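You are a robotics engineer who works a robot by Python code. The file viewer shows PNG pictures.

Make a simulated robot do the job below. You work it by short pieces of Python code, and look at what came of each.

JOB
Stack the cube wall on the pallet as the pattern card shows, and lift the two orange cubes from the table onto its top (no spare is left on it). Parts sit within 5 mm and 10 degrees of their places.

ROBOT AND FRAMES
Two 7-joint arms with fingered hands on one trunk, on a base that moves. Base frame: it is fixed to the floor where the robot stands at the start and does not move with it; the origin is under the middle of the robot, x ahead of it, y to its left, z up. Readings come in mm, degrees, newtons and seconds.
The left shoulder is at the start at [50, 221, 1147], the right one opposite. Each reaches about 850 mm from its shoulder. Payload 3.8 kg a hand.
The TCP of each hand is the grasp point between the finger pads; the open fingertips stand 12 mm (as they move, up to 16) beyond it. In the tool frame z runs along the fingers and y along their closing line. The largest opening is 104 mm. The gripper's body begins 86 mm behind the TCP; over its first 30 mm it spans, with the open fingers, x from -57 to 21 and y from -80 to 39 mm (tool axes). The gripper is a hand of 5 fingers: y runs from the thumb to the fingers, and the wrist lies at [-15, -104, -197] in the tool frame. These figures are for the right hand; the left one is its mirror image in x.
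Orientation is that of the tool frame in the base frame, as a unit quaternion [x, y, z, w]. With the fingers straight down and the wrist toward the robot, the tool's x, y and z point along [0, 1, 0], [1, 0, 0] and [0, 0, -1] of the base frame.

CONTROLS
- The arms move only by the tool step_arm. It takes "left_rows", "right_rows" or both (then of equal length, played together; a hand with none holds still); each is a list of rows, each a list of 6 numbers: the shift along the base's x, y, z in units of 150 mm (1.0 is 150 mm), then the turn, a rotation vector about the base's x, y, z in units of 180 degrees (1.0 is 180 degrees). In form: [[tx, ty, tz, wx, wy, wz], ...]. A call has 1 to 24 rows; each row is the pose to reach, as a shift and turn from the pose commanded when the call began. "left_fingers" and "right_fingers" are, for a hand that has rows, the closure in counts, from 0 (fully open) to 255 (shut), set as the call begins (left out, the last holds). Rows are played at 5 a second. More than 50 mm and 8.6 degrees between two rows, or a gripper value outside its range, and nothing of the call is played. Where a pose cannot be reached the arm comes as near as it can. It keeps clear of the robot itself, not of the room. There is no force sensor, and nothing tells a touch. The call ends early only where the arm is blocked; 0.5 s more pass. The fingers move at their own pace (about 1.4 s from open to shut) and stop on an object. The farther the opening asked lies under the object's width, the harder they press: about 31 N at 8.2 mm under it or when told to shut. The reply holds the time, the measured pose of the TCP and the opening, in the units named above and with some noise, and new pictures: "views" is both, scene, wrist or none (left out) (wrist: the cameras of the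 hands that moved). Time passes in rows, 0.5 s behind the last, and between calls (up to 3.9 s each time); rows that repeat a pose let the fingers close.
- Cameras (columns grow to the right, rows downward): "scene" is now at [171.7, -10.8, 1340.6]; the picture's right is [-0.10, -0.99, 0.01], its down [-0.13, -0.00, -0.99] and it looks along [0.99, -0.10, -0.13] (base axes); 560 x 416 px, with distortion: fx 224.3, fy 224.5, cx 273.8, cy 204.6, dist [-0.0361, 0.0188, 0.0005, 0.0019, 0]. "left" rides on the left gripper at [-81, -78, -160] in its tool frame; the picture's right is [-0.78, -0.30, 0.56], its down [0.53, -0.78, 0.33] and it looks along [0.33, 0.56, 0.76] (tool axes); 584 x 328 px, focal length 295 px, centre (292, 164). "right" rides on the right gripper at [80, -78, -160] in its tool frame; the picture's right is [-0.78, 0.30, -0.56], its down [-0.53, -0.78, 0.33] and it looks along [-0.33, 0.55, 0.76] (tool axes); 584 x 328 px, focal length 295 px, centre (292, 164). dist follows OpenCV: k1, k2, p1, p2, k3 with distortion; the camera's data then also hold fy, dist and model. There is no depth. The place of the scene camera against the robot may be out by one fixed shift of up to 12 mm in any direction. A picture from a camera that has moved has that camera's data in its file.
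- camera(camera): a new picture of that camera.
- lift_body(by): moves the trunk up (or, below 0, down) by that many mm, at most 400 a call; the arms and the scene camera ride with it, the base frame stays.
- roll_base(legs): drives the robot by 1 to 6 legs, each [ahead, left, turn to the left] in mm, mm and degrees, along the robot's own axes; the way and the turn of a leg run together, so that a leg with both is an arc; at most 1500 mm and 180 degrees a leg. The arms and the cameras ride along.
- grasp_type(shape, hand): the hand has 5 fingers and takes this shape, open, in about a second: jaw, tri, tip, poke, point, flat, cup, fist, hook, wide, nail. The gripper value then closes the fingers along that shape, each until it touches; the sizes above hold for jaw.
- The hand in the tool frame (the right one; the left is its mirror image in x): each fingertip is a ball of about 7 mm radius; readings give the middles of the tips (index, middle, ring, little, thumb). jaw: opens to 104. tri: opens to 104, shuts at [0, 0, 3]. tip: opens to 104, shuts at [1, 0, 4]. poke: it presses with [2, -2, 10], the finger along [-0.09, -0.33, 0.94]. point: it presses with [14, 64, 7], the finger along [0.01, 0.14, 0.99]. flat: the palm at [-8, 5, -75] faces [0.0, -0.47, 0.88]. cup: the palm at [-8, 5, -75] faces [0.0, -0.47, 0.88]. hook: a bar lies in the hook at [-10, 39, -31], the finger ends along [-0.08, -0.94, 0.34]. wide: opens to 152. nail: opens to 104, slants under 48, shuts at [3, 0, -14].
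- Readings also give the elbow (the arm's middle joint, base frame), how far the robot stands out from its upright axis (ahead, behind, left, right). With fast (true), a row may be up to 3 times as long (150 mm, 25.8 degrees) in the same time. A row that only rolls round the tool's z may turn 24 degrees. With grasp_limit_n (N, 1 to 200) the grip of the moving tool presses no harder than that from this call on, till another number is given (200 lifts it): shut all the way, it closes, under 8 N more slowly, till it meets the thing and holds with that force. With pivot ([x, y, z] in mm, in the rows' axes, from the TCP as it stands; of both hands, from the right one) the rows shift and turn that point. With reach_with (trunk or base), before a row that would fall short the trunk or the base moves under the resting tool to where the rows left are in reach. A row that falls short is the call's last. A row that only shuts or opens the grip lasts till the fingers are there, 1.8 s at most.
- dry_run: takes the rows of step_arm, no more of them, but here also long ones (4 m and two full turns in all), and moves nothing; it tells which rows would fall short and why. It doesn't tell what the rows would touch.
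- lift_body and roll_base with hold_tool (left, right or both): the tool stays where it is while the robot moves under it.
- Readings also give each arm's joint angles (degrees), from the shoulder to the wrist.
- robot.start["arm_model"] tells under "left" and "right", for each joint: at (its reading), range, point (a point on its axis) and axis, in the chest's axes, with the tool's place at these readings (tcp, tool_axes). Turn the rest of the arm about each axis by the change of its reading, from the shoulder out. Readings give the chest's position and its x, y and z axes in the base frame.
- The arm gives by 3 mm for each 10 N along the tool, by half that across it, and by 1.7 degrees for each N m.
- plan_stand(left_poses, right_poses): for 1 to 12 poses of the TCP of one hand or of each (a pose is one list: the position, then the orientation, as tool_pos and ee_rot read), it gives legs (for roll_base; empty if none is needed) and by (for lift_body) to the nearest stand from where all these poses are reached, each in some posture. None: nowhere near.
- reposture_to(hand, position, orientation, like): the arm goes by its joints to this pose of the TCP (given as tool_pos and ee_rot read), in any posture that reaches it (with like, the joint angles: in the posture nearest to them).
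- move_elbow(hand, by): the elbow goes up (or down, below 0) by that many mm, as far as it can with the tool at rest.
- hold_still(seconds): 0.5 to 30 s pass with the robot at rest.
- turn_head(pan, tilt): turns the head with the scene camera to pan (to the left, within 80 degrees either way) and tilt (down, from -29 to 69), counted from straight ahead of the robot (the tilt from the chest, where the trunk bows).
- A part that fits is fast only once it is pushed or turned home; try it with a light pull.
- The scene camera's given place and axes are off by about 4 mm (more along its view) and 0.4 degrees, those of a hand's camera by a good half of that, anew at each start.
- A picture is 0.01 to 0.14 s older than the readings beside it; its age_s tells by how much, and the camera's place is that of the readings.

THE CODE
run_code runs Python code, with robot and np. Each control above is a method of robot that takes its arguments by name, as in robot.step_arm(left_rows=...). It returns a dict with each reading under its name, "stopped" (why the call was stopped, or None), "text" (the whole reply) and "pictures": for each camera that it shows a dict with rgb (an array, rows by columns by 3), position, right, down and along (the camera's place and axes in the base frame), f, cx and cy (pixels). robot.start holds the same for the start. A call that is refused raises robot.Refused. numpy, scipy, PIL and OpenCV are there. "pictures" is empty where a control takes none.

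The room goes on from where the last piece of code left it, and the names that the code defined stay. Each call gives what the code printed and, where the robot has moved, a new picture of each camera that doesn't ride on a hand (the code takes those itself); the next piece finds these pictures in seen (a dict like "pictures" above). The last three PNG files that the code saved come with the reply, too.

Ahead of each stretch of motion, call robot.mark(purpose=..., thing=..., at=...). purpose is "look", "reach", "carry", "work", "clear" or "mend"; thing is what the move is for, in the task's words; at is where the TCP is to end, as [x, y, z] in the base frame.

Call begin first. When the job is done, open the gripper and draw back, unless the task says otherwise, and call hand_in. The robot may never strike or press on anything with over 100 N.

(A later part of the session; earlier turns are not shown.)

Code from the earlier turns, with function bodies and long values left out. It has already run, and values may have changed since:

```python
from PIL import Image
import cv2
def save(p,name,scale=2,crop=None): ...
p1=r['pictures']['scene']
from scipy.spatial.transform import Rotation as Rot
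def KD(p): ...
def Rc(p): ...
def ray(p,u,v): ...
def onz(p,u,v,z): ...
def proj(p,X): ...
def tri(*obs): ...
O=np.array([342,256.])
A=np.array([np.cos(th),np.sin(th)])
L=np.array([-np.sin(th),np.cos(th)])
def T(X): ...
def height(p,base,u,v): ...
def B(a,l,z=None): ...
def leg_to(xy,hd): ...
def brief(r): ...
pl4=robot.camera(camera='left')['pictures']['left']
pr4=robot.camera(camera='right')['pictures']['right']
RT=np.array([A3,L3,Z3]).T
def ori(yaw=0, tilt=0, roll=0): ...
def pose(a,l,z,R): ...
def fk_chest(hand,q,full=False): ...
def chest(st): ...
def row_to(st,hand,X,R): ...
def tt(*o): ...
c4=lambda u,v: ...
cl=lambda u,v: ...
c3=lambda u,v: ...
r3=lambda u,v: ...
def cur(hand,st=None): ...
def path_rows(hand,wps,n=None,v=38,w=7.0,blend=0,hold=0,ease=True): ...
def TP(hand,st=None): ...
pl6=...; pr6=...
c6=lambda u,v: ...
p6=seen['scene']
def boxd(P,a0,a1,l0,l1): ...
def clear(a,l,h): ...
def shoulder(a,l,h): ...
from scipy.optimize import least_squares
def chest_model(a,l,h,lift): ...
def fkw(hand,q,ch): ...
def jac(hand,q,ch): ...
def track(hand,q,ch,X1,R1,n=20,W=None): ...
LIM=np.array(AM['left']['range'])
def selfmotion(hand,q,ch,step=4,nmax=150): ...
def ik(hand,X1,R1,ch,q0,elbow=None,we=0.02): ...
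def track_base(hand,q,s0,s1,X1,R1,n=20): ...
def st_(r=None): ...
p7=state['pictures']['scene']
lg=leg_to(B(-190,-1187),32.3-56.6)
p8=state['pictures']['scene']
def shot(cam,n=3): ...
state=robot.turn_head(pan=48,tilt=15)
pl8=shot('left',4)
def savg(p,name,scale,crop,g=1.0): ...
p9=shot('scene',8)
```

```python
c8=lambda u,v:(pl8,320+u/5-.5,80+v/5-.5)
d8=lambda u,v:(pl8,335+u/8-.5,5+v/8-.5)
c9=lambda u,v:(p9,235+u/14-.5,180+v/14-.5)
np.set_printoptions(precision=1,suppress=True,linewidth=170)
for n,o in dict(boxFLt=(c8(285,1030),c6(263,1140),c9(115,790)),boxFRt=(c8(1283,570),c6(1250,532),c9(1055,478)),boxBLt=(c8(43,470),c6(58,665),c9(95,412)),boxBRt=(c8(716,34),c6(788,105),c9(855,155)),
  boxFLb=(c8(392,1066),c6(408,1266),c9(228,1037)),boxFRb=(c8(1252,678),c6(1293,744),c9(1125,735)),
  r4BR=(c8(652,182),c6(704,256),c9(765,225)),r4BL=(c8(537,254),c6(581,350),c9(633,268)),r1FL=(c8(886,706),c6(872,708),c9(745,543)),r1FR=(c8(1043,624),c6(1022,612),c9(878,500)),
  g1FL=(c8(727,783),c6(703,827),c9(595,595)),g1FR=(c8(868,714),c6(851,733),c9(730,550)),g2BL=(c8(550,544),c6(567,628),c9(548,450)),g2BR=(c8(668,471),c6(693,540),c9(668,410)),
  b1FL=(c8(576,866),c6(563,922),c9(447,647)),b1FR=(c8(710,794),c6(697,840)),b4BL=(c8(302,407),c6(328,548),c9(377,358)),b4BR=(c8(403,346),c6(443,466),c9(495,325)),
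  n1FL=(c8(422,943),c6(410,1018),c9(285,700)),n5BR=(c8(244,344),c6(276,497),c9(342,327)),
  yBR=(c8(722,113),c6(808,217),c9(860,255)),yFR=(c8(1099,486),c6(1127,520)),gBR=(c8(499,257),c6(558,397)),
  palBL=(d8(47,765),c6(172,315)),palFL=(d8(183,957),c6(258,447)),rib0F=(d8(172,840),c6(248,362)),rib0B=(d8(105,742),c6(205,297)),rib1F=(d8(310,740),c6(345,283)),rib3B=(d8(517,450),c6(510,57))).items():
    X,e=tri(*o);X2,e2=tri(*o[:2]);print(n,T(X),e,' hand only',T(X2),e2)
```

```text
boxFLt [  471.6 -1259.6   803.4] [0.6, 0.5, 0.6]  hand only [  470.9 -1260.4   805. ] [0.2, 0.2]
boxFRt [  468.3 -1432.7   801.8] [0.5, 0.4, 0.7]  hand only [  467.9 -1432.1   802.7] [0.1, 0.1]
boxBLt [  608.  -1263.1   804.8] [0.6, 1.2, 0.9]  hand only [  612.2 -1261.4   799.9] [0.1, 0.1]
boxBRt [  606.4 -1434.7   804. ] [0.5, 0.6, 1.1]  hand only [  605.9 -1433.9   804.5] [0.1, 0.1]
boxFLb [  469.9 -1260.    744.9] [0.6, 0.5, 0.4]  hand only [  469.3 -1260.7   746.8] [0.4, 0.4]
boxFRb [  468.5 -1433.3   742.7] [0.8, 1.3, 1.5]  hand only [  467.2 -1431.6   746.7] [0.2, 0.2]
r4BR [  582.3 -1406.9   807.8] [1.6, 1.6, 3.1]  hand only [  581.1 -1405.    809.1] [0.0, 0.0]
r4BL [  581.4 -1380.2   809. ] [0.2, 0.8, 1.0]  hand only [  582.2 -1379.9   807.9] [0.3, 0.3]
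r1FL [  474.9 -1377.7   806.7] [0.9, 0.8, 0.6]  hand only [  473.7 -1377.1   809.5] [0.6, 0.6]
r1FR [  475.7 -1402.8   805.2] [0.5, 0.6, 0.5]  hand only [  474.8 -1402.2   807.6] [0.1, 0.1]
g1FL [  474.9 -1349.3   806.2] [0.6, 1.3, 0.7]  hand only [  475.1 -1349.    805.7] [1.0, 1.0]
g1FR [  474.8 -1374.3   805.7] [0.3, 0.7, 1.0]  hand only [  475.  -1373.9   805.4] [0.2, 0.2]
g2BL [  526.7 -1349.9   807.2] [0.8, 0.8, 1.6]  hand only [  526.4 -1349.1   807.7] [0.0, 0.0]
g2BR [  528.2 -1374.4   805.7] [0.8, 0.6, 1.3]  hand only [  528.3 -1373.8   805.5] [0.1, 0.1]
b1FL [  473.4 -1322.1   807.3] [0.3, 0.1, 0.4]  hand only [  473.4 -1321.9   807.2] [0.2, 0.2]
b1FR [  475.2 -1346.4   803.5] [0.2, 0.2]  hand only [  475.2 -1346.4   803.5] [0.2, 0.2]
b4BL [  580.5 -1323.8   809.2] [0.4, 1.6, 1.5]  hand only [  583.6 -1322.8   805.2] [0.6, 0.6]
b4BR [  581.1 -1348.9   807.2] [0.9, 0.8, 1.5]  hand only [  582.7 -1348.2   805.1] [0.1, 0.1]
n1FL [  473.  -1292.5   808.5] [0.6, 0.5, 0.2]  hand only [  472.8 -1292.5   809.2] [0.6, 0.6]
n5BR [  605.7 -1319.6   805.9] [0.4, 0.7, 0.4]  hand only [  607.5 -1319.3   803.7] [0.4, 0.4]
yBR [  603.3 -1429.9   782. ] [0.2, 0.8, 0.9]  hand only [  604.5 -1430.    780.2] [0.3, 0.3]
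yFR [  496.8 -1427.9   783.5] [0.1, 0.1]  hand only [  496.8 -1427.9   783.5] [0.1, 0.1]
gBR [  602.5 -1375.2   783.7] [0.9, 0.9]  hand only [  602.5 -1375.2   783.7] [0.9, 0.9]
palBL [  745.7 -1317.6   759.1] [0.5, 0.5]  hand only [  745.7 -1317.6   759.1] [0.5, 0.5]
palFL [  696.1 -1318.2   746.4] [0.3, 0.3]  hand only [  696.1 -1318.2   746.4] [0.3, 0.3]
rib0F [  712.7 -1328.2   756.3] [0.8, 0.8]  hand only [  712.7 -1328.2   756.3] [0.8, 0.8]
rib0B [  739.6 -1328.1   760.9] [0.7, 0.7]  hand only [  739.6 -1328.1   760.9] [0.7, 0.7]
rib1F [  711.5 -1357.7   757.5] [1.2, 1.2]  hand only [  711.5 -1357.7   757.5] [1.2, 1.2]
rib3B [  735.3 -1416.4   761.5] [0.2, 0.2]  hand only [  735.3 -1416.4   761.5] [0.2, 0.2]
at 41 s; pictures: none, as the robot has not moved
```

```python
f8=lambda u,v:(pl8,u/2.5-.5,v/2.5-.5); f6=lambda u,v:(pl6,u/2.5-.5,v/2.5-.5)
print('collar',tt(f8(608,226),f6(595,62),c3(119,100),r3(1022,47)))
print('nozzle',tt(f8(492,130),c3(80,35),(p1,240+575/6,90+52/6)))
print('head rear top',tt(f8(622,232),c3(160,62),(p1,240+660/6,90+58/6)))
for nm,o in dict(b1=f8(836,378),b2=f8(808,421),b3=f6(758,254),b4=f6(791,212),b5=c9(70,530),b6=c9(165,385)).items(): print(nm,T(onz(*o,748)))
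e9=lambda u,v:(p9,315+u/12-.5,140+v/12-.5)
print('panel top back left',tt(e9(55,425),f8(1433,80),c4(735,203),c3(487,232)))
print('panel top front left',tt(e9(105,462),f8(1460,95),c4(752,235)))
print('panel top back right',tt(e9(1065,75),c4(1275,190)))
print('panel front left top',tt(e9(435,1040),c4(790,540),(pl4,1232/2.5,68/2.5)))
print('panel front right top',tt(e9(1610,620),c4(1355,510),(pr4,702/2.5,238/2.5)))
print('panel front right bottom',tt(e9(1600,770),c4(1345,570),(pr4,688/2.5,254/2.5)))
savg(pl8,'l.png',6,(180,30,350,180),0.8)
```

```text
collar (array([  702.4, -1240.6,   912.9]), [1.9, 1.9, 6.7, 4.6])
nozzle (array([  752.5, -1223.4,   959.1]), [2.1, 1.7, 3.2])
head rear top (array([  663.6, -1256.3,   953.9]), [22.1, 12.0, 10.4])
b1 [  678.6 -1268.9   748. ]
b2 [  663.7 -1241.8   748. ]
b3 [  668.8 -1234.1   748. ]
b4 [  683.3 -1269.1   748. ]
b5 [  666.  -1240.1   748. ]
b6 [  721.3 -1268.4   748. ]
panel top back left (array([  558.2, -1502.2,   850.5]), [0.6, 3.5, 1.9, 2.4])
panel top front left (array([  560.6, -1511.6,   834. ]), [2.3, 2.6, 1.7])
panel top back right (array([  568.9, -1762.2,   842.3]), [3.4, 3.4])
panel front left top (array([  401.3, -1503.1,   778.8]), [1.5, 2.0, 2.3])
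panel front right top (array([  392.1, -1742.7,   782.5]), [1.9, 1.2, 2.4])
panel front right bottom (array([  397. , -1747.3,   747.7]), [2.0, 2.4, 2.6])
at 41 s; pictures: l.png
```

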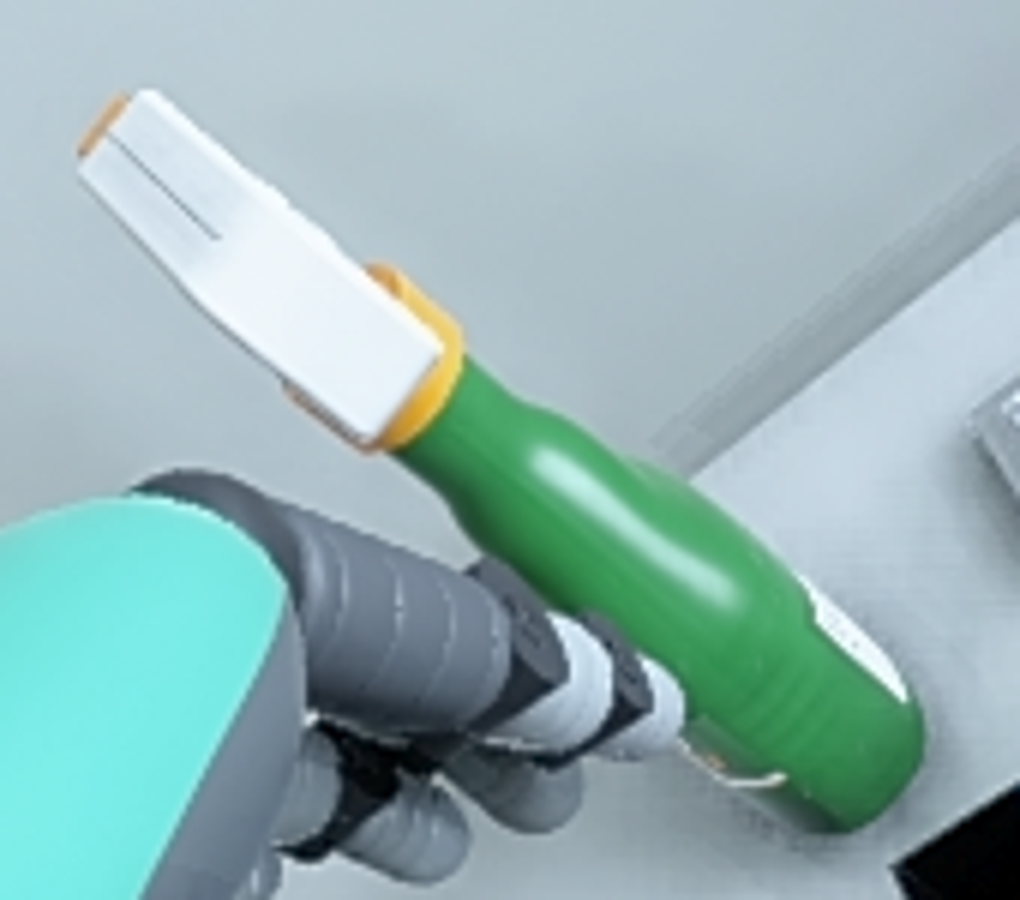

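```python
robot.mark(purpose='reach',thing='red cube in the box',at=B(568,-1392,800).tolist())
state=robot.grasp_type(shape='tip',hand='left');st_();print(state['left_fingertips'])
pt=shot('left',2);save(pt,'l.png',2.5)
ps=shot('scene',2);save(ps,'a.png',8,(140,70,280,210))
```

```text
stopped None | t 42.0 | TCP [  494.8 -1272.    940.2] gap 101.8 | q [ 113.  101.  -62.  120.   64. -100.   64.] elbow [ 285. -971.  980.] | base [ -188.3 -1185.2] -56.5 trunk [-73.0, 383.0]
[[0.2, 56.1, 3.3], [9.2, -4.4, -42.8], [25.5, -7.7, -51.5], [37.1, -9.3, -55.1], [-0.2, -59.5, 1.7]]
at 42 s; pictures: scene, l.png, a.png
```

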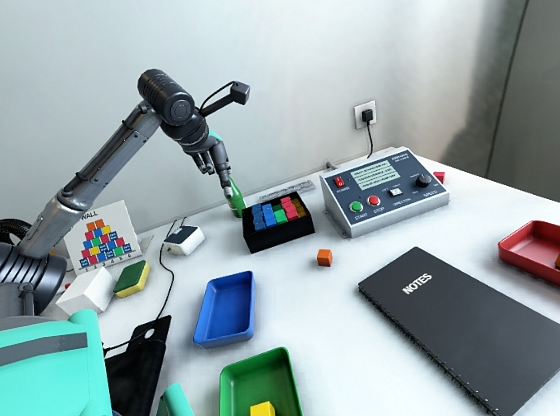

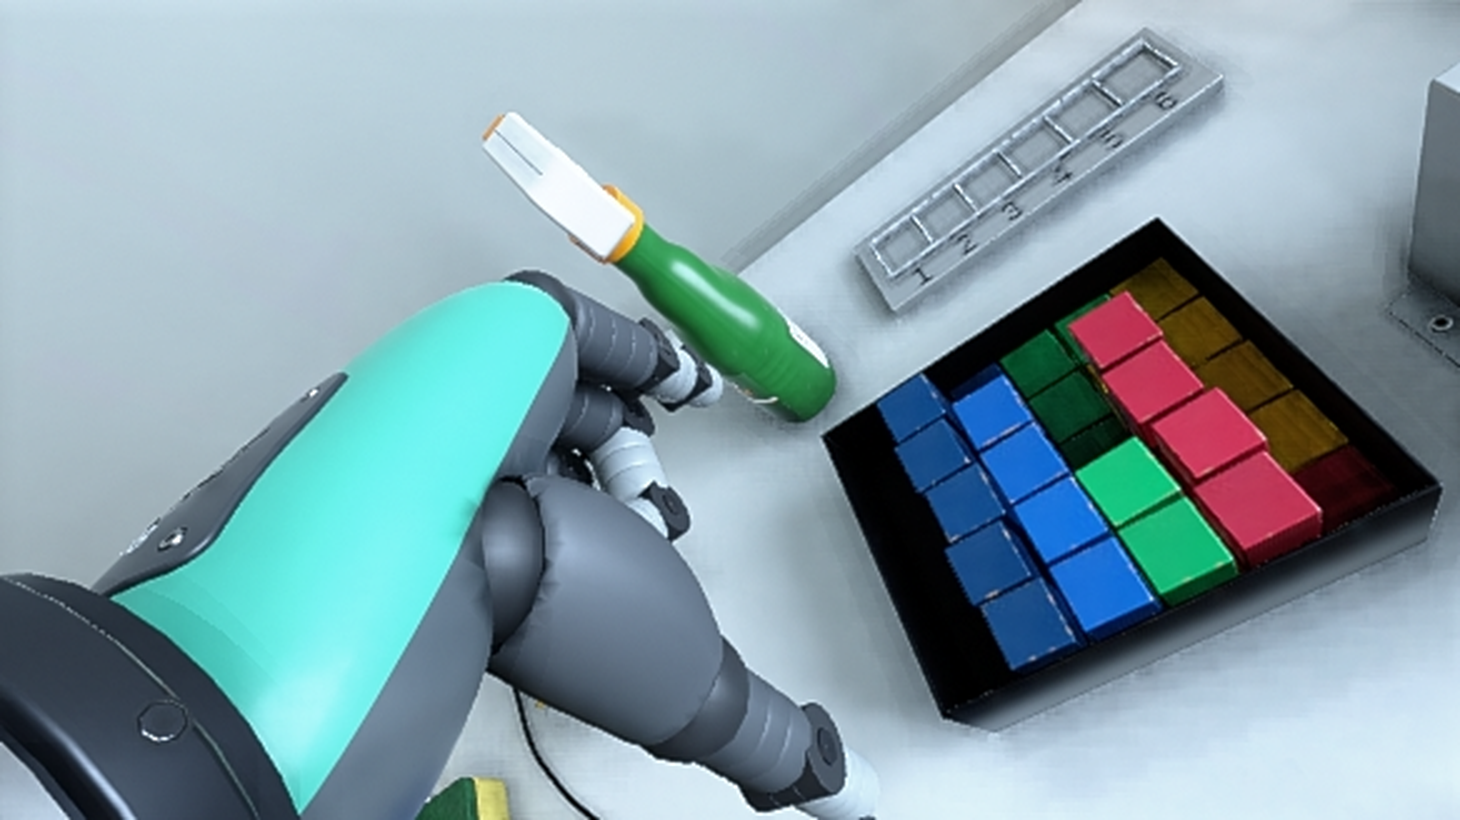

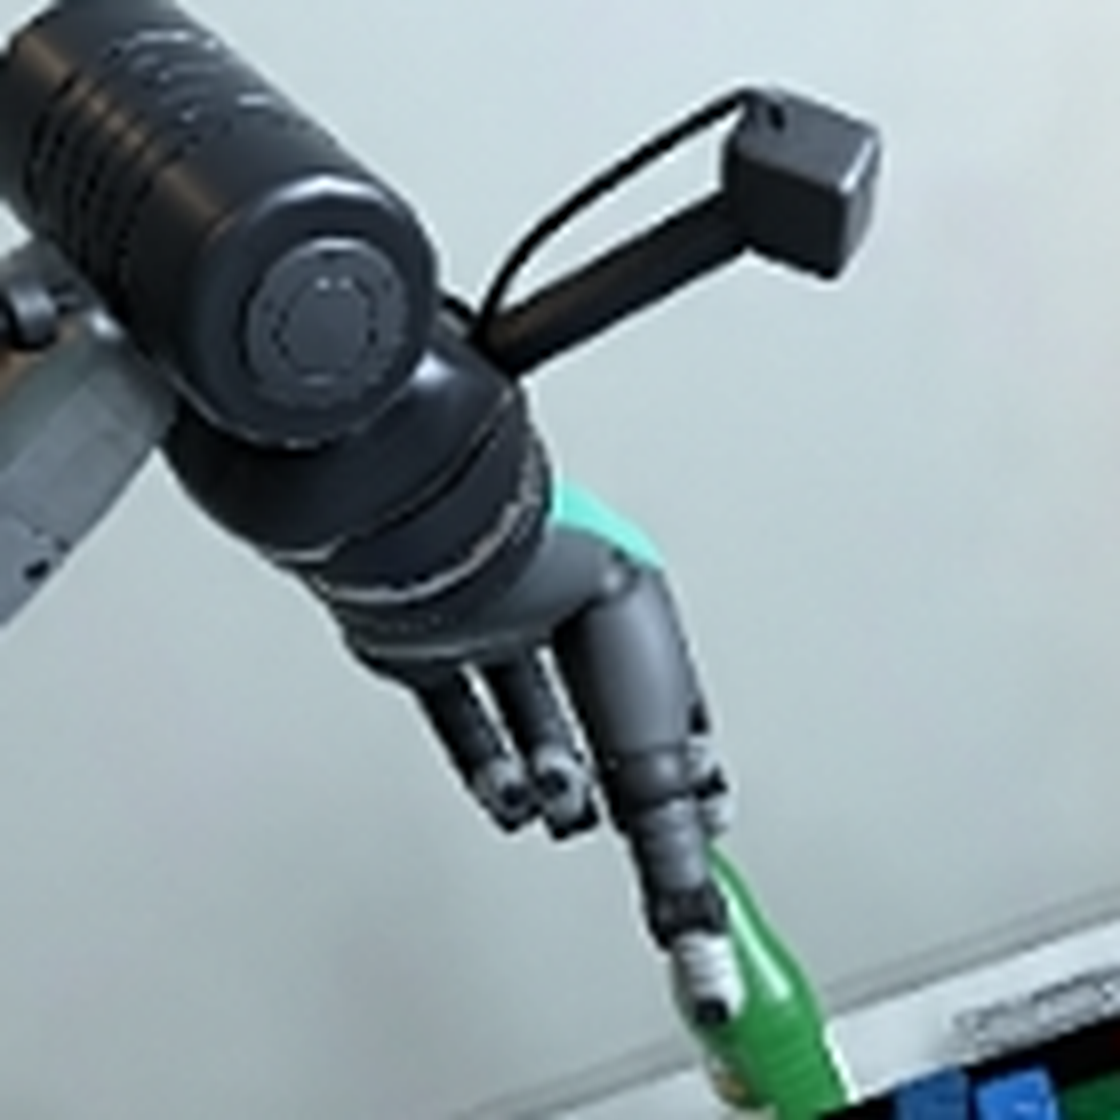

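```python
def jacfull(q,ch):
    X,Rt,P,J=jac('left',q,ch);return X,Rt,P,J[3:].T
def Tn(P): P=np.atleast_2d(P);return np.c_[(P[:,:2]-O)@A,(P[:,:2]-O)@L,P[:,2]]
HB=np.array([[x,y,z] for x in(-10,17,44) for y,z in((-45,-110),(-15,-110),(-45,-80),(15,-80),(35,-55),(30,-35),(0,-40))],float)
def body(q,ch):
    X,Rt,P,Ax=jacfull(q,ch);S=[]
    for p in HB: S.append((X+Rt@p,15,'hand'))
    S.append((X+Rt@[-86,-86,-171],27,'cam'))
    for t in np.linspace(0,1,4): S.append((X+Rt@(np.array([15,-55,-130])*(1-t)+np.array([15,-90,-178])*t),42,'flange'))
    for t in(-40,0,40): S.append((P[5]+Ax[5]*t,38,'wrist'))
    for t in np.linspace(.1,.9,7): S.append((P[3]*(1-t)+P[5]*t,50-15*t,'fore'))
    S.append((P[3],85,'elbow'))
    for t in(.3,.6): S.append((P[1]*(1-t)+P[3]*t,60,'upper'))
    return Tn(np.array([x[0] for x in S])),np.array([x[1] for x in S]),[x[2] for x in S]
OBS=dict(bottle=(663,750,-1270,-1212,746,860),neck=(682,730,-1262,-1220,860,925),head=(670,760,-1260,-1210,925,968),panelA=(500,580,-1760,-1500,746,852),panelB=(395,500,-1760,-1500,746,822),
 box=(469,609,-1434,-1260,746,808),wall=(820,900,-3000,0,0,2000),table=(5,815,-1895,0,715,746),conv=(140,360,-1115,-250,746,835),micro=(90,260,-840,-560,746,945),bins=(55,375,-1305,-1150,746,792),redbin=(100,260,-1820,-1690,746,792))
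def clearance(q,ch):
    C,r,nm=body(q,ch);best=[]
    for k,b in OBS.items():
        lo=np.array(b[0::2]);hi=np.array(b[1::2]);d=np.linalg.norm(np.maximum(np.maximum(lo-C,C-hi),0),axis=1)-r
        i=d.argmin();best.append((round(float(d[i])),k,nm[i]))
    return sorted(best)
def simrows(rows,st=None):
    st=st or state
    ch=chest(st);q=np.array(st['left_joint angles']);X0,Rm,_,_=jac('left',q,ch);Rr=Rot.from_matrix(Rm);worst={};lim=999
    for r in rows:
        o=track('left',q,ch,X0+np.array(r[:3])*150,Rot.from_rotvec(np.array(r[3:])*np.pi)*Rr,n=1);q=o[-1][0]
        lim=min(lim,(q-LIM[:,0]).min(),(LIM[:,1]-q).min())
        for d,k,n in clearance(q,ch):
            if k not in worst or d<worst[k][0]: worst[k]=(d,k,n)
    return sorted(worst.values())[:3],q.round(),round(lim)
def cnt(gap): return int(round(255*(1-gap/104.)))
def go(wps,fingers=None,run=True,minc=8,lim_n=None,quiet=False,**kw):
    global state
    rows=path_rows('left',wps,**kw)
    w,q,lim=simrows(rows)
    if not quiet or w[0][0]<minc: print('rows',len(rows),'clear',w,'q',q,'lim',lim)
    d=robot.dry_run(left_rows=rows)['text']
    if not d.startswith('every row'): print(d);raise RuntimeError('reach')
    if w[0][0]<minc: raise RuntimeError('clearance')
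    if not run: return
    a=dict(left_rows=rows)
    if fingers is not None: a['left_fingers']=fingers
    if lim_n is not None: a['grasp_limit_n']=lim_n
    state=robot.step_arm(**a)
    X,R=cur('left');e=T(X)-T(wps[-1][0]);er=np.degrees((R*wps[-1][1].inv()).as_rotvec())@RT
    st_();print('   err',e,'rot err',er,'tips',state['left_fingertips'][0],state['left_fingertips'][4])
    if state['stopped']: raise RuntimeError(state['stopped'])
Rp=ori(-90,5,0)
go([(B(560,-1392,860),Rp)],fingers=cnt(38))
pa=shot('left');save(pa,'l.png',2.5)
```

```text
rows 14 clear [(44, 'micro', 'elbow'), (52, 'head', 'wrist'), (54, 'conv', 'elbow')] q [111.  83. -75.  73. 115. -73. -44.] lim 18
stopped None | t 45.3 | TCP [  559.4 -1390.5   860.9] gap 35.3 | q [107.  82. -70.  73. 114. -74. -44.] elbow [  336. -1059.   970.] | base [ -188.3 -1185.2] -56.5 trunk [-73.0, 383.0]
   err [-0.6  1.5  0.9] rot err [ 0.1  0.3 -0.3] tips [0.1, 26.4, 4.5] [-0.5, -26.8, 2.8]
at 45 s; pictures: scene, l.png
```

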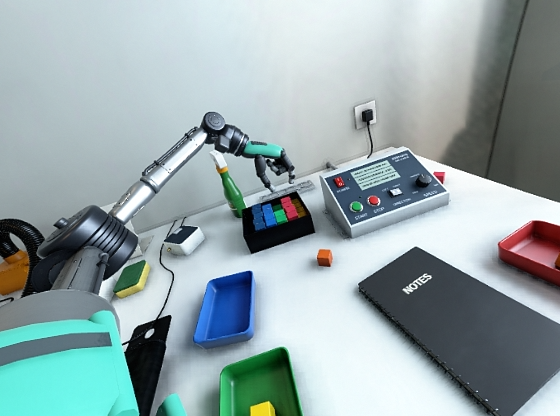

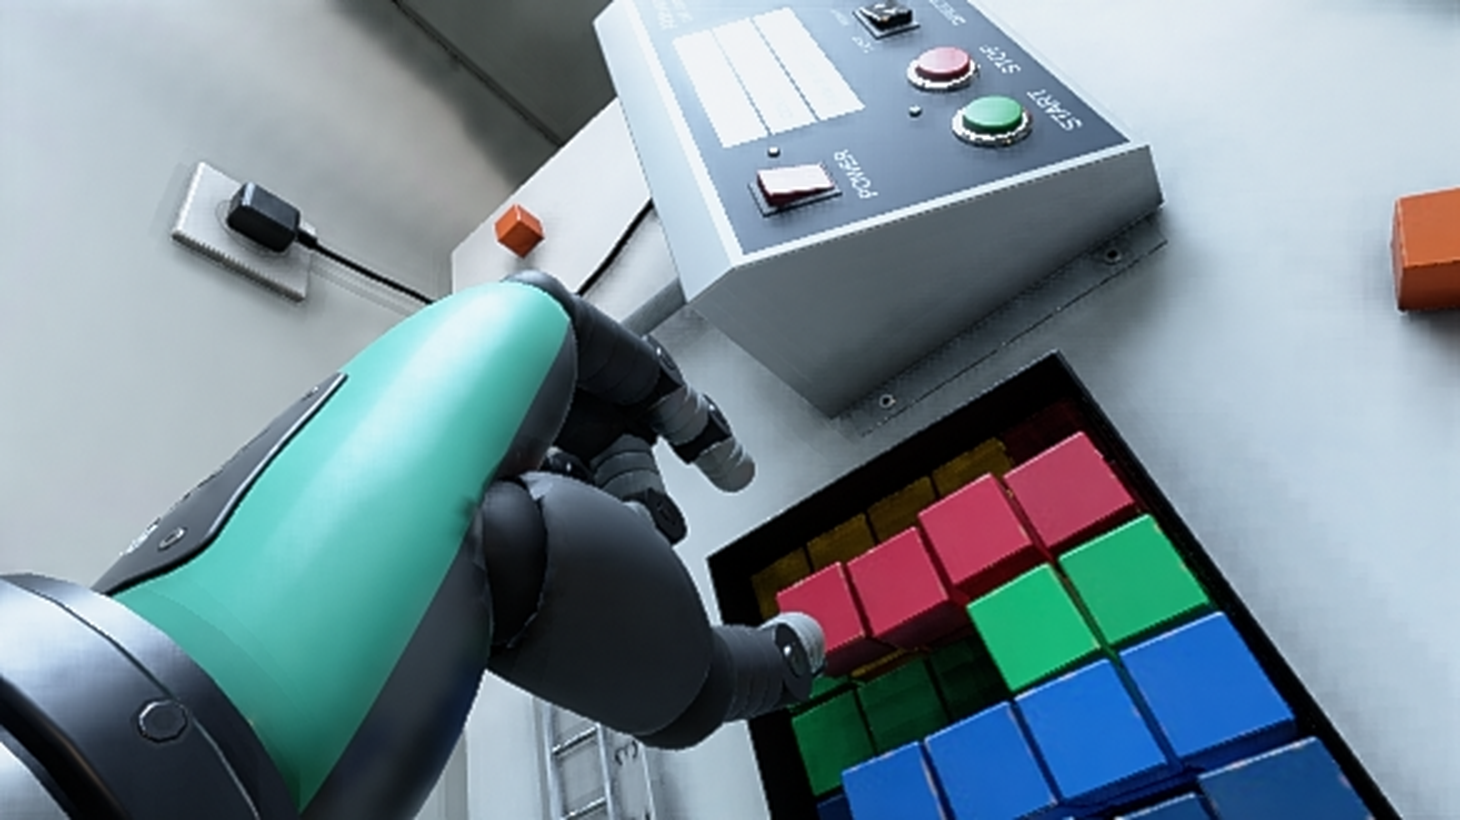

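```python
savg(pa,'l.png',5,(260,120,570,328),0.7)
ps=shot('scene',4);save(ps,'a.png',14,(225,130,325,230))
def toolcam(p,st):
    X,R=cur('left',st);Rm=R.as_matrix()
    return Rm.T@(p['position']-X),Rc(p)@Rm
print(toolcam(pa,state)[0],np.round(toolcam(pa,state)[1]*1000))
X,R=cur('left')
for i in(0,4): print(proj(pa,X+R.apply(state['left_fingertips'][i])))
```

```text
[ -81.   -77.7 -159.7] [[-775. -297.  558.]
 [ 536. -777.  331.]
 [ 335.  555.  761.]]
[[288.8 187.7]]
[[313.5 258.6]]
at 45 s; pictures: l.png, a.png
```

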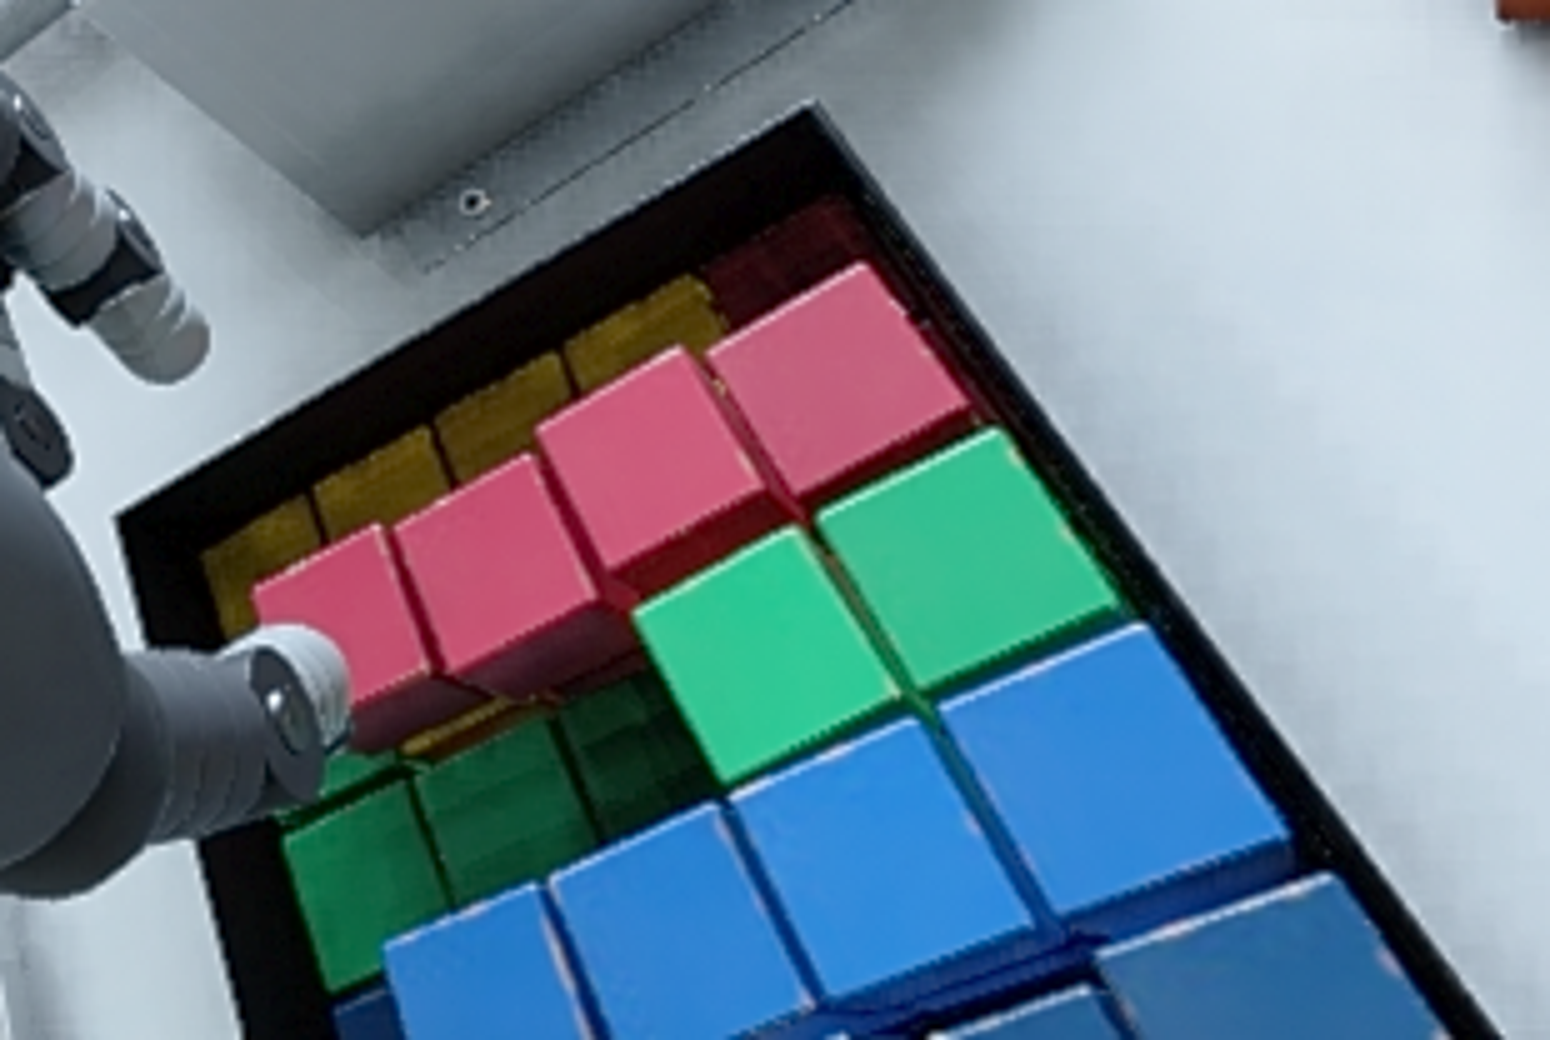

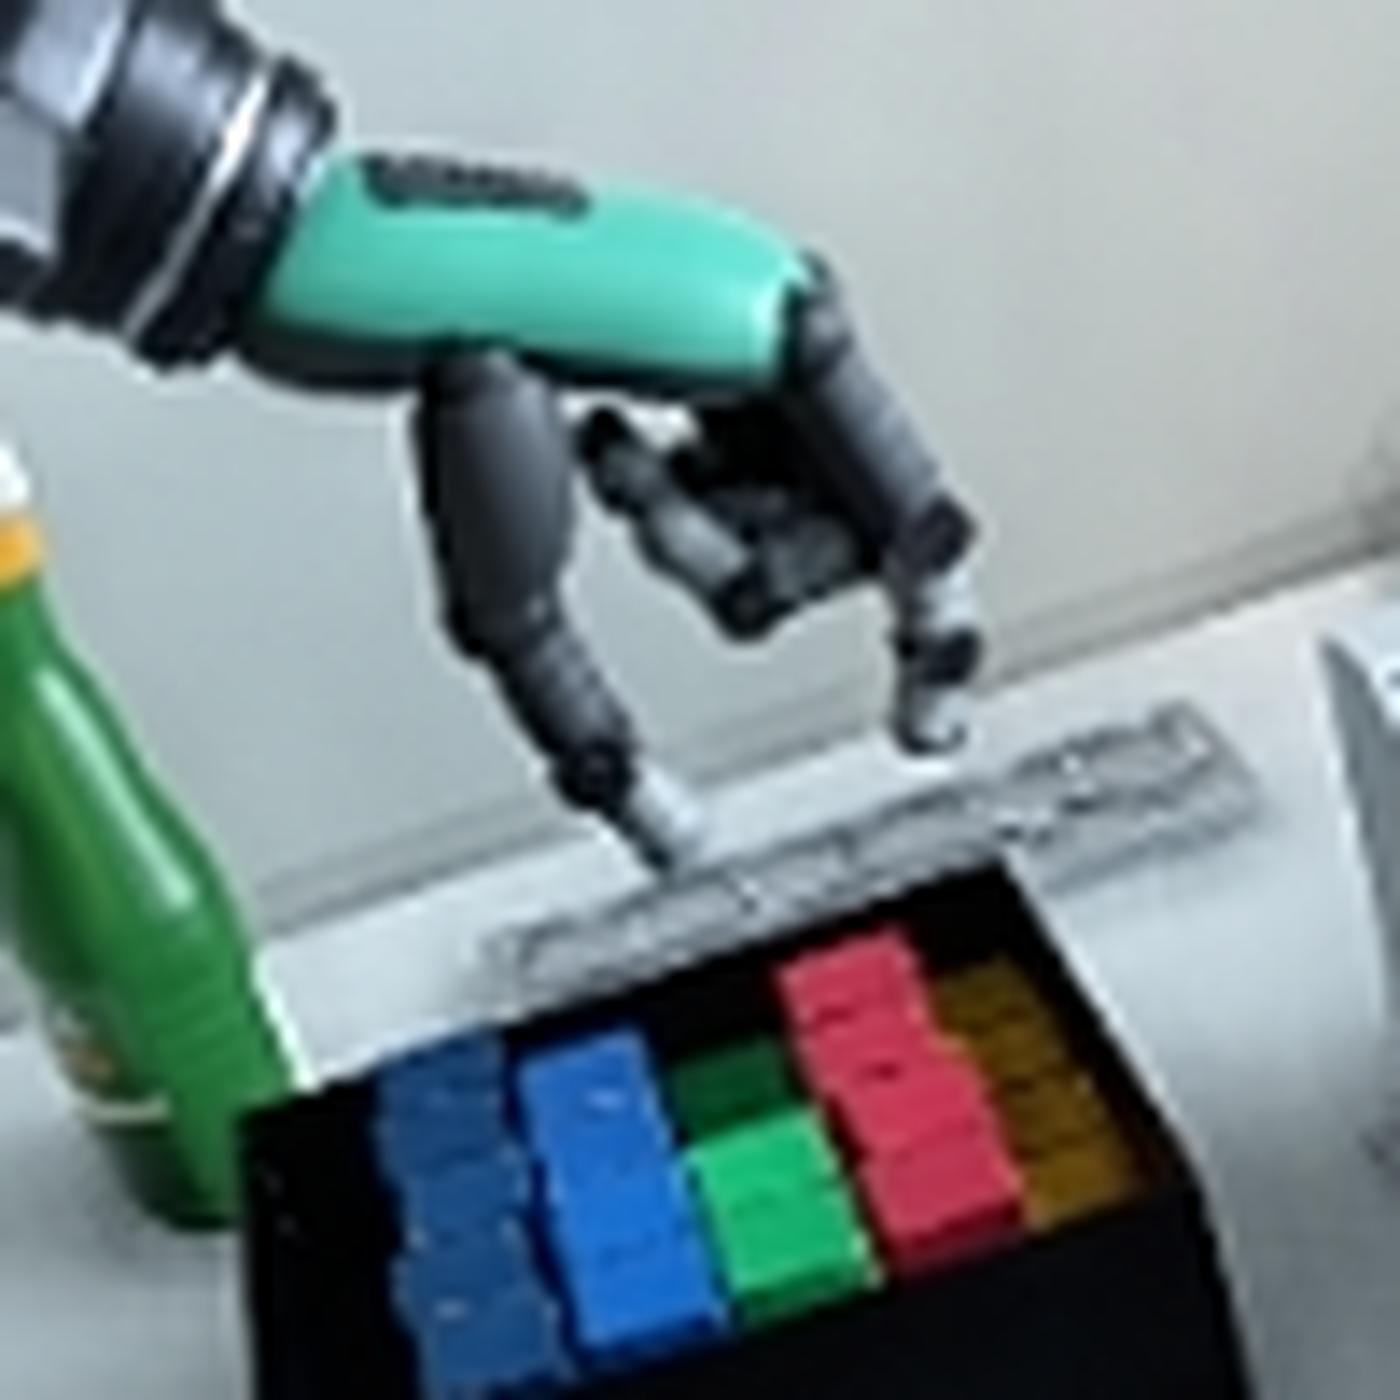

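```python
ca=lambda u,v:(pa,260+u/5-.5,120+v/5-.5)
PTS=dict(boxFRt=[ca(816,99),c8(1283,570),c6(1250,532),cl(1058,213)],boxBRt=[ca(114,517),c8(716,34),c6(788,105)],
 boxFLt=[c8(285,1030),c6(263,1140),cl(322,760)],boxBLt=[c8(43,470),c6(58,665),cl(130,398)],boxFLb=[c8(392,1066),c6(408,1266),cl(438,888)],
 r1FR=[ca(863,261),c8(1043,624),c6(1022,612)],r1FL=[ca(970,404),c8(886,706),c6(872,708)],r1BL=[ca(797,500),c8(790,574),c6(793,611)],r1BR=[ca(706,353),c8(930,500)],
 r2FR=[ca(681,344),c8(933,483)],r2BR=[ca(535,428),c8(833,372),c6(862,418)],r2BL=[ca(612,572),c8(704,447)],r2FL=[ca(765,484),c8(796,560)],
 r3FR=[ca(530,452),c8(808,372)],r3BR=[ca(393,528),c8(725,279)],r3BL=[ca(446,675),c8(606,349)],r3FL=[ca(598,598),c8(680,447)],
 r4FR=[ca(378,523),c8(725,267)],r4BR=[ca(253,590),c8(652,182),c6(704,256),cl(668,13)],r4FL=[ca(431,675),c8(604,341)],
 g1FR=[ca(997,426),c8(868,714),c6(851,733)],g1FL=[ca(1118,602),c8(727,783),c6(703,827)],g1BL=[ca(922,694),c8(636,661)],g1BR=[ca(817,517),c8(768,590)],
 g2FR=[ca(796,526),c8(761,581)],g2BR=[ca(634,611),c8(668,471),c6(693,540)],g2BL=[ca(727,785),c8(550,544),c6(567,628)],g2FL=[ca(902,694),c8(630,654)],
 b1FR=[ca(1140,621),c8(710,794),c6(697,840)],b1FL=[ca(1291,835),c8(576,866),c6(563,922)],b1BL=[ca(1060,916),c8(497,736)],b1BR=[ca(939,709),c8(622,671)],b4BR=[ca(385,947),c8(403,346),c6(443,466)],
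 yBR=[ca(200,555),c8(722,113),c6(808,217)],gBR=[ca(283,827),c8(499,257),c6(558,397)],
 screw=[ca(473,201),c8(1280,246),f6(1242,111)],screw2=[(pa,1111/2.5-.5,255/2.5-.5),f6(1418,241),(pl4,1186/2.5-.5,99/2.5-.5)])
def corr(p,x):
    q=dict(p);Rm=Rc(p);q['position']=np.array(p['position'])+Rm.T@x[:3]
    Rn=Rot.from_rotvec(np.radians(x[3:6])).as_matrix()@Rm;q['right'],q['down'],q['along']=Rn;return q
def pin(p,X):
    c=(np.atleast_2d(X)-p['position'])@Rc(p).T;return np.c_[p['f']*c[:,0]/c[:,2]+p['cx'],p['f']*c[:,1]/c[:,2]+p['cy']]
def ba(PTS,extra=None):
    names=list(PTS);X0=np.array([tri(*PTS[n])[0] for n in names])
    def f(v):
        x=v[:6];Xs=v[6:].reshape(-1,3);r=[x[:3]/2.3,x[3:]/0.25];cache={}
        for n,X in zip(names,Xs):
            for p,u,w in PTS[n]:
                if id(p) not in cache: cache[id(p)]=corr(p,x)
                r.append((pin(cache[id(p)],X)[0]-[u,w])/0.5)
        if extra: r.append(extra(x))
        return np.concatenate(r)
    r=least_squares(f,np.r_[np.zeros(6),X0.ravel()],loss='soft_l1');cov=np.linalg.inv(r.jac.T@r.jac)
    return r.x[:6],dict(zip(names,r.x[6:].reshape(-1,3))),np.sqrt(np.diag(cov))[:6],np.sqrt(np.mean(r.fun[6:]**2))*.5
x,P3,sd,rms=ba(PTS);print(np.round(x,2).tolist(),np.round(sd,2).tolist(),rms)
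for n in P3: print(n,T(P3[n]),end='; ')
X,R=cur('left');print()
for i in(0,4): print((pin(corr(pa,x),X+R.apply(state['left_fingertips'][i]))[0]+.5-[260,120])*5)
Rct=toolcam(pa,state)[1];print('shift in tool axes',Rct.T@x[:3])
```

```text
[-3.73, 0.43, 0.07, -0.18, 0.01, -0.07] [1.71, 1.2, 1.88, 0.1, 0.12, 0.09] 0.371287981685894
boxFRt [  468.9 -1429.    804.8]; boxBRt [  608.4 -1431.8   805. ]; boxFLt [  473.1 -1256.9   804.8]; boxBLt [  615.3 -1258.3   800.4]; boxFLb [  471.4 -1257.2   747.3]; r1FR [  476.9 -1399.8   808.6]; r1FL [  476.7 -1374.8   809.3]; r1BL [  501.9 -1375.2   807.9]; r1BR [  501.9 -1399.9   808. ]; r2FR [  503.9 -1402.    809.9]; r2BR [  529.5 -1402.8   808.7]; r2BL [  529.  -1377.7   808.8]; r2FL [  504.  -1378.2   808.8]; r3FR [  531.6 -1399.4   809.6]; r3BR [  557.2 -1400.4   808.1]; r3BL [  558.7 -1376.4   806.5]; r3FL [  532.1 -1375.1   808.8]; r4FR [  558.5 -1401.6   809.7]; r4BR [  583.5 -1402.7   809.5]; r4FL [  560.6 -1377.2   806.7]; g1FR [  475.7 -1371.    808.7]; g1FL [  476.4 -1346.5   807.6]; g1BL [  501.1 -1346.3   808.2]; g1BR [  500.6 -1370.9   809.8]; g2FR [  503.5 -1371.4   808.3]; g2BR [  528.3 -1370.9   809.7]; g2BL [  527.7 -1346.1   809.6]; g2FL [  502.9 -1346.8   809.6]; b1FR [  475.7 -1343.7   807.6]; b1FL [  476.  -1318.8   807.1]; b1BL [  500.6 -1319.3   810.6]; b1BR [  500.1 -1343.5   810.3]; b4BR [  580.9 -1345.3   810.7]; yBR [  604.4 -1427.1   784.1]; gBR [  601.8 -1373.    788.7]; screw [  532.6 -1485.6   750.7]; screw2 [  428.6 -1486.6   748.8]; 
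[173.  342.8]
[302. 697.]
shift in tool axes [ 3.1  0.8 -1.9]
at 45 s; pictures: none, as the robot has not moved
```

```python
def overlay(p,name,crop,scale,lines=(),circles=(),g=0.8):
    im=Image.fromarray((255*(p['rgb']/255.)**g).astype(np.uint8)).crop(crop)
    im=np.array(im.resize((int(im.width*scale),int(im.height*scale)),Image.BICUBIC))
    cv=lambda uv:np.round((np.array(uv)+.5-crop[:2])*scale*16-8).astype(int)
    for pts,col in lines: cv2.polylines(im,[cv(pts).reshape(-1,1,2)],True,col,1,cv2.LINE_AA,4)
    for uv,r,col in circles: cv2.circle(im,tuple(int(k) for k in cv(uv)),int(r*scale*16),col,1,cv2.LINE_AA,4)
    Image.fromarray(im).save(name)
pc=corr(pa,x);cs=[]
for i,r in((0,7),(4,8)):
    Xt=X+R.apply(state['left_fingertips'][i]);dd=(Xt-pc['position'])@pc['along'];cs.append((pin(pc,Xt)[0],295*r/dd,(255,255,0)))
overlay(pa,'l.png',(265,165,345,285),11,circles=cs)
print(cs)
```

```text
[(array([294.1, 188.1]), np.float64(9.84086817951843), (255, 255, 0)), (array([319.9, 258.9]), np.float64(13.207849401609487), (255, 255, 0))]
at 45 s; pictures: l.png
```

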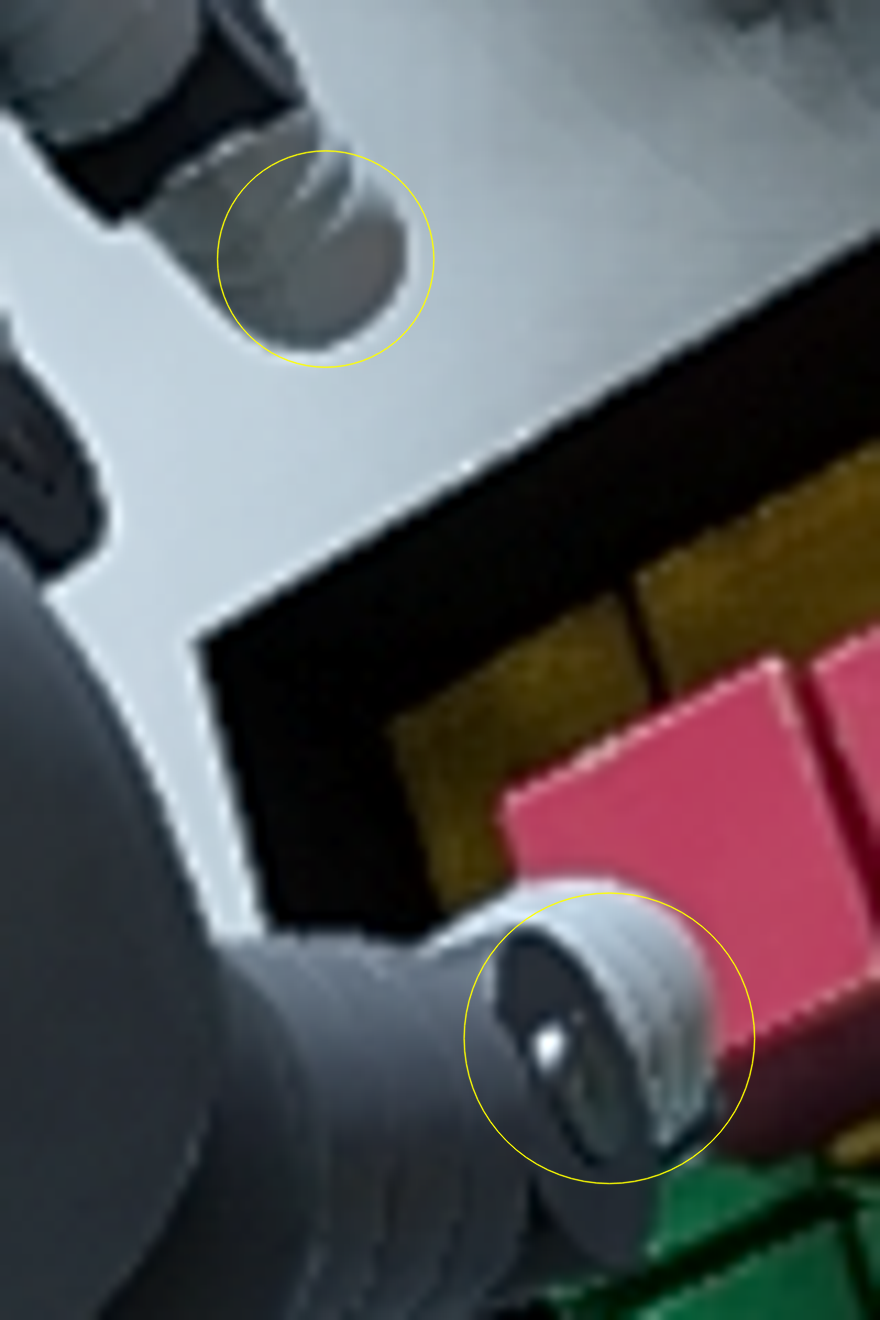

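```python
tipW=[X+R.apply(state['left_fingertips'][i]) for i in(0,4)]
def ex(x_):
    pc=corr(pa,x_);return np.r_[(pin(pc,tipW[0])[0]-[292.2,186.8])/1.0,(pin(pc,tipW[1])[0]-[316.8,257.4])/1.3]
CX,P3,sd,rms=ba(PTS,ex);print(np.round(CX,2).tolist(),np.round(sd,2).tolist(),rms)
print('top z',np.mean([P3[n][2] for n in P3 if n[0] in'rgb' and n[1].isdigit()]))
for n in('boxFRt','boxBRt','boxFLt','boxBLt','boxFLb','yBR','screw','screw2'): print(n,T(P3[n]),end='; ')
print()
from scipy.ndimage import map_coordinates,gaussian_filter
S=25.0
def Bn(P): P=np.atleast_2d(P);return np.c_[O+np.outer(P[:,0],A)+np.outer(P[:,1],L),P[:,2]]
def sq(a,l,z,yaw,s=S):
    c,s_=np.cos(np.radians(yaw)),np.sin(np.radians(yaw))
    d=np.array([[-1,1],[-1,-1],[1,-1],[1,1]])*s/2
    return Bn(np.c_[a+d[:,0]*c-d[:,1]*s_,l+d[:,0]*s_+d[:,1]*c,np.full(4,z)])
def edge_obs(p,Q,rng=3.0,edges=(0,1,2,3),n=9):
    """sub-pixel outer boundary of the top face: walk outward from inside until colour departs"""
    img=p['rgb'].astype(float);uv=pin(p,Q);cen=uv.mean(0);out=[]
    samp=lambda P:np.stack([map_coordinates(img[...,k],[P[:,1],P[:,0]],order=1,mode='nearest') for k in range(3)],1)
    ref=np.median(samp(np.array([cen]+[cen+(w-cen)*f for w in uv for f in(.25,.5)])),0)
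    for e in edges:
        a_,b_=uv[e],uv[(e+1)%4];t=(b_-a_)/np.linalg.norm(b_-a_);nr=np.array([t[1],-t[0]])
        if nr@(a_-cen)<0: nr=-nr
        for f in np.linspace(.15,.85,n):
            P=a_+(b_-a_)*f
            if not(2<P[0]<581 and 2<P[1]<325): continue
            ss=np.arange(-rng-1.5,rng+1.51,.25);c=samp(P+np.outer(ss,nr))
            if np.linalg.norm(c[0]-ref)>0.25*np.linalg.norm(ref)+12: continue
            d=c-ref;w=d.min(1);lum=d.sum(1)
            hl=(w>-4)&(lum>0)   # highlight on the bevel counts as cube
            dev=np.linalg.norm(d,axis=1)
            if p.get('dark',True): dev=np.where(hl,0,dev)
            mx=dev.max()
            if mx<22: continue
            j=np.argmax(dev>max(16,.3*mx));pk=dev[j:j+7].max();k=np.argmax(dev>=pk/2)
            if k==0: continue
            s0=ss[k-1]+.25*(pk/2-dev[k-1])/(dev[k]-dev[k-1]+1e-9)
            if abs(s0)<=rng: out.append((e,P+nr*s0))
    return out
def fit_top(ps,a,l,z,yaw,freez=False,frees=False,edges=(0,1,2,3),rngs=(4,2.5,1.5),s=S):
    if isinstance(ps,dict): ps=[ps]
    v=np.array([a,l,z,yaw,s],float);idx=[0,1,3]+([2] if freez else [])+([4] if frees else [])
    for rng in rngs:
        obs=[edge_obs(p,sq(*v),rng,edges) for p in ps]
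        def f(w):
            vv=v.copy();vv[idx]=w;r=[]
            for p,ob in zip(ps,obs):
                uv=pin(p,sq(*vv))
                for e,P in ob:
                    t=uv[(e+1)%4]-uv[e];t/=np.linalg.norm(t);r.append((P-uv[e])@[t[1],-t[0]])
            return np.r_[r,(w-v[idx])*.02]
        r=least_squares(f,v[idx],loss='cauchy',f_scale=.4);v[idx]=r.x
    cntE=[[sum(1 for e,_ in ob if e==k) for k in range(4)] for ob in obs]
    return v,round(float(np.median(np.abs(r.fun))),2),cntE
C=lambda p:corr(p,CX)
cub={}
cols=dict(N=-1303,B=-1332,G=-1359.5,R=-1389)
for c_,nr in dict(N=5,B=4,G=2,R=4).items():
    for i in range(1,nr+1):
        ps_=[C(pl8),C(pl6)]+([C(pa)] if c_ in'GR' or (c_=='B' and i<3) else [])
        v,e,n=fit_top(ps_,488+26.7*(i-1),cols[c_],808,0,freez=len(ps_)==3,frees=len(ps_)==3);cub[c_+str(i)]=v;print(c_,i,v,e,n)
overlay(C(pa),'l.png',(280,140,570,328),5,[(pin(C(pa),sq(*v)),(255,255,0)) for v in cub.values()])
overlay(C(pl8),'b.png',(330,100,560,280),6,[(pin(C(pl8),sq(*v)),(255,255,0)) for v in cub.values()])
```

```text
[-2.15, 1.51, 1.82, -0.19, 0.03, -0.07] [0.7, 0.61, 0.74, 0.1, 0.12, 0.09] 0.37267729113891307
top z 806.1970307831143
boxFRt [  468.9 -1429.    802.1]; boxBRt [  608.4 -1431.8   802.4]; boxFLt [  473.1 -1256.9   802.3]; boxBLt [  615.3 -1258.2   797.9]; boxFLb [  471.4 -1257.2   744.7]; yBR [  604.4 -1427.1   781.6]; screw [  532.6 -1485.5   748.2]; screw2 [  428.6 -1486.5   746.2]; 
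N 1 [  486.7 -1302.2   808.     -1.7    25. ] 0.28 [[9, 9, 9, 9], [9, 9, 9, 9]]
N 2 [  513.6 -1300.2   808.     -0.9    25. ] 0.28 [[8, 9, 9, 9], [7, 9, 8, 9]]
N 3 [  540.  -1304.3   808.     -1.6    25. ] 0.15 [[9, 9, 9, 9], [9, 8, 8, 9]]
N 4 [  566.6 -1302.1   808.      1.     25. ] 0.23 [[9, 9, 9, 9], [8, 9, 8, 9]]
N 5 [  593.2 -1304.4   808.     -1.3    25. ] 0.32 [[9, 5, 9, 9], [7, 9, 2, 9]]
B 1 [  488.1 -1331.3   806.4    -2.     25.2] 0.18 [[9, 9, 9, 9], [9, 9, 9, 9], [9, 9, 9, 9]]
B 2 [  515.6 -1331.9   806.6    -1.     25. ] 0.24 [[9, 9, 9, 9], [9, 9, 9, 9], [9, 9, 9, 9]]
B 3 [  541.6 -1332.3   808.      0.3    25. ] 0.14 [[9, 9, 9, 9], [9, 9, 9, 9]]
B 4 [  569.5 -1332.8   808.     -2.4    25. ] 0.21 [[9, 9, 9, 9], [9, 9, 9, 9]]
G 1 [  488.1 -1358.7   806.3    -1.5    25.2] 0.18 [[9, 9, 9, 9], [9, 9, 9, 9], [9, 9, 9, 9]]
G 2 [  515.7 -1358.9   806.8     1.3    25.2] 0.16 [[9, 9, 9, 9], [9, 9, 9, 9], [9, 9, 9, 9]]
R 1 [  489.1 -1387.3   806.6     0.4    25.1] 0.16 [[9, 9, 9, 9], [9, 9, 9, 9], [9, 9, 9, 9]]
R 2 [  516.7 -1390.2   806.8     0.3    25. ] 0.14 [[9, 9, 9, 9], [9, 9, 9, 9], [9, 9, 9, 9]]
R 3 [  544.1 -1387.4   807.2    -0.8    25. ] 0.13 [[9, 9, 9, 9], [9, 9, 9, 9], [9, 9, 9, 9]]
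R 4 [  570.9 -1389.6   808.3    -2.     25.1] 0.13 [[9, 9, 9, 9], [9, 9, 9, 9], [9, 9, 2, 5]]
at 45 s; pictures: l.png, b.png
```

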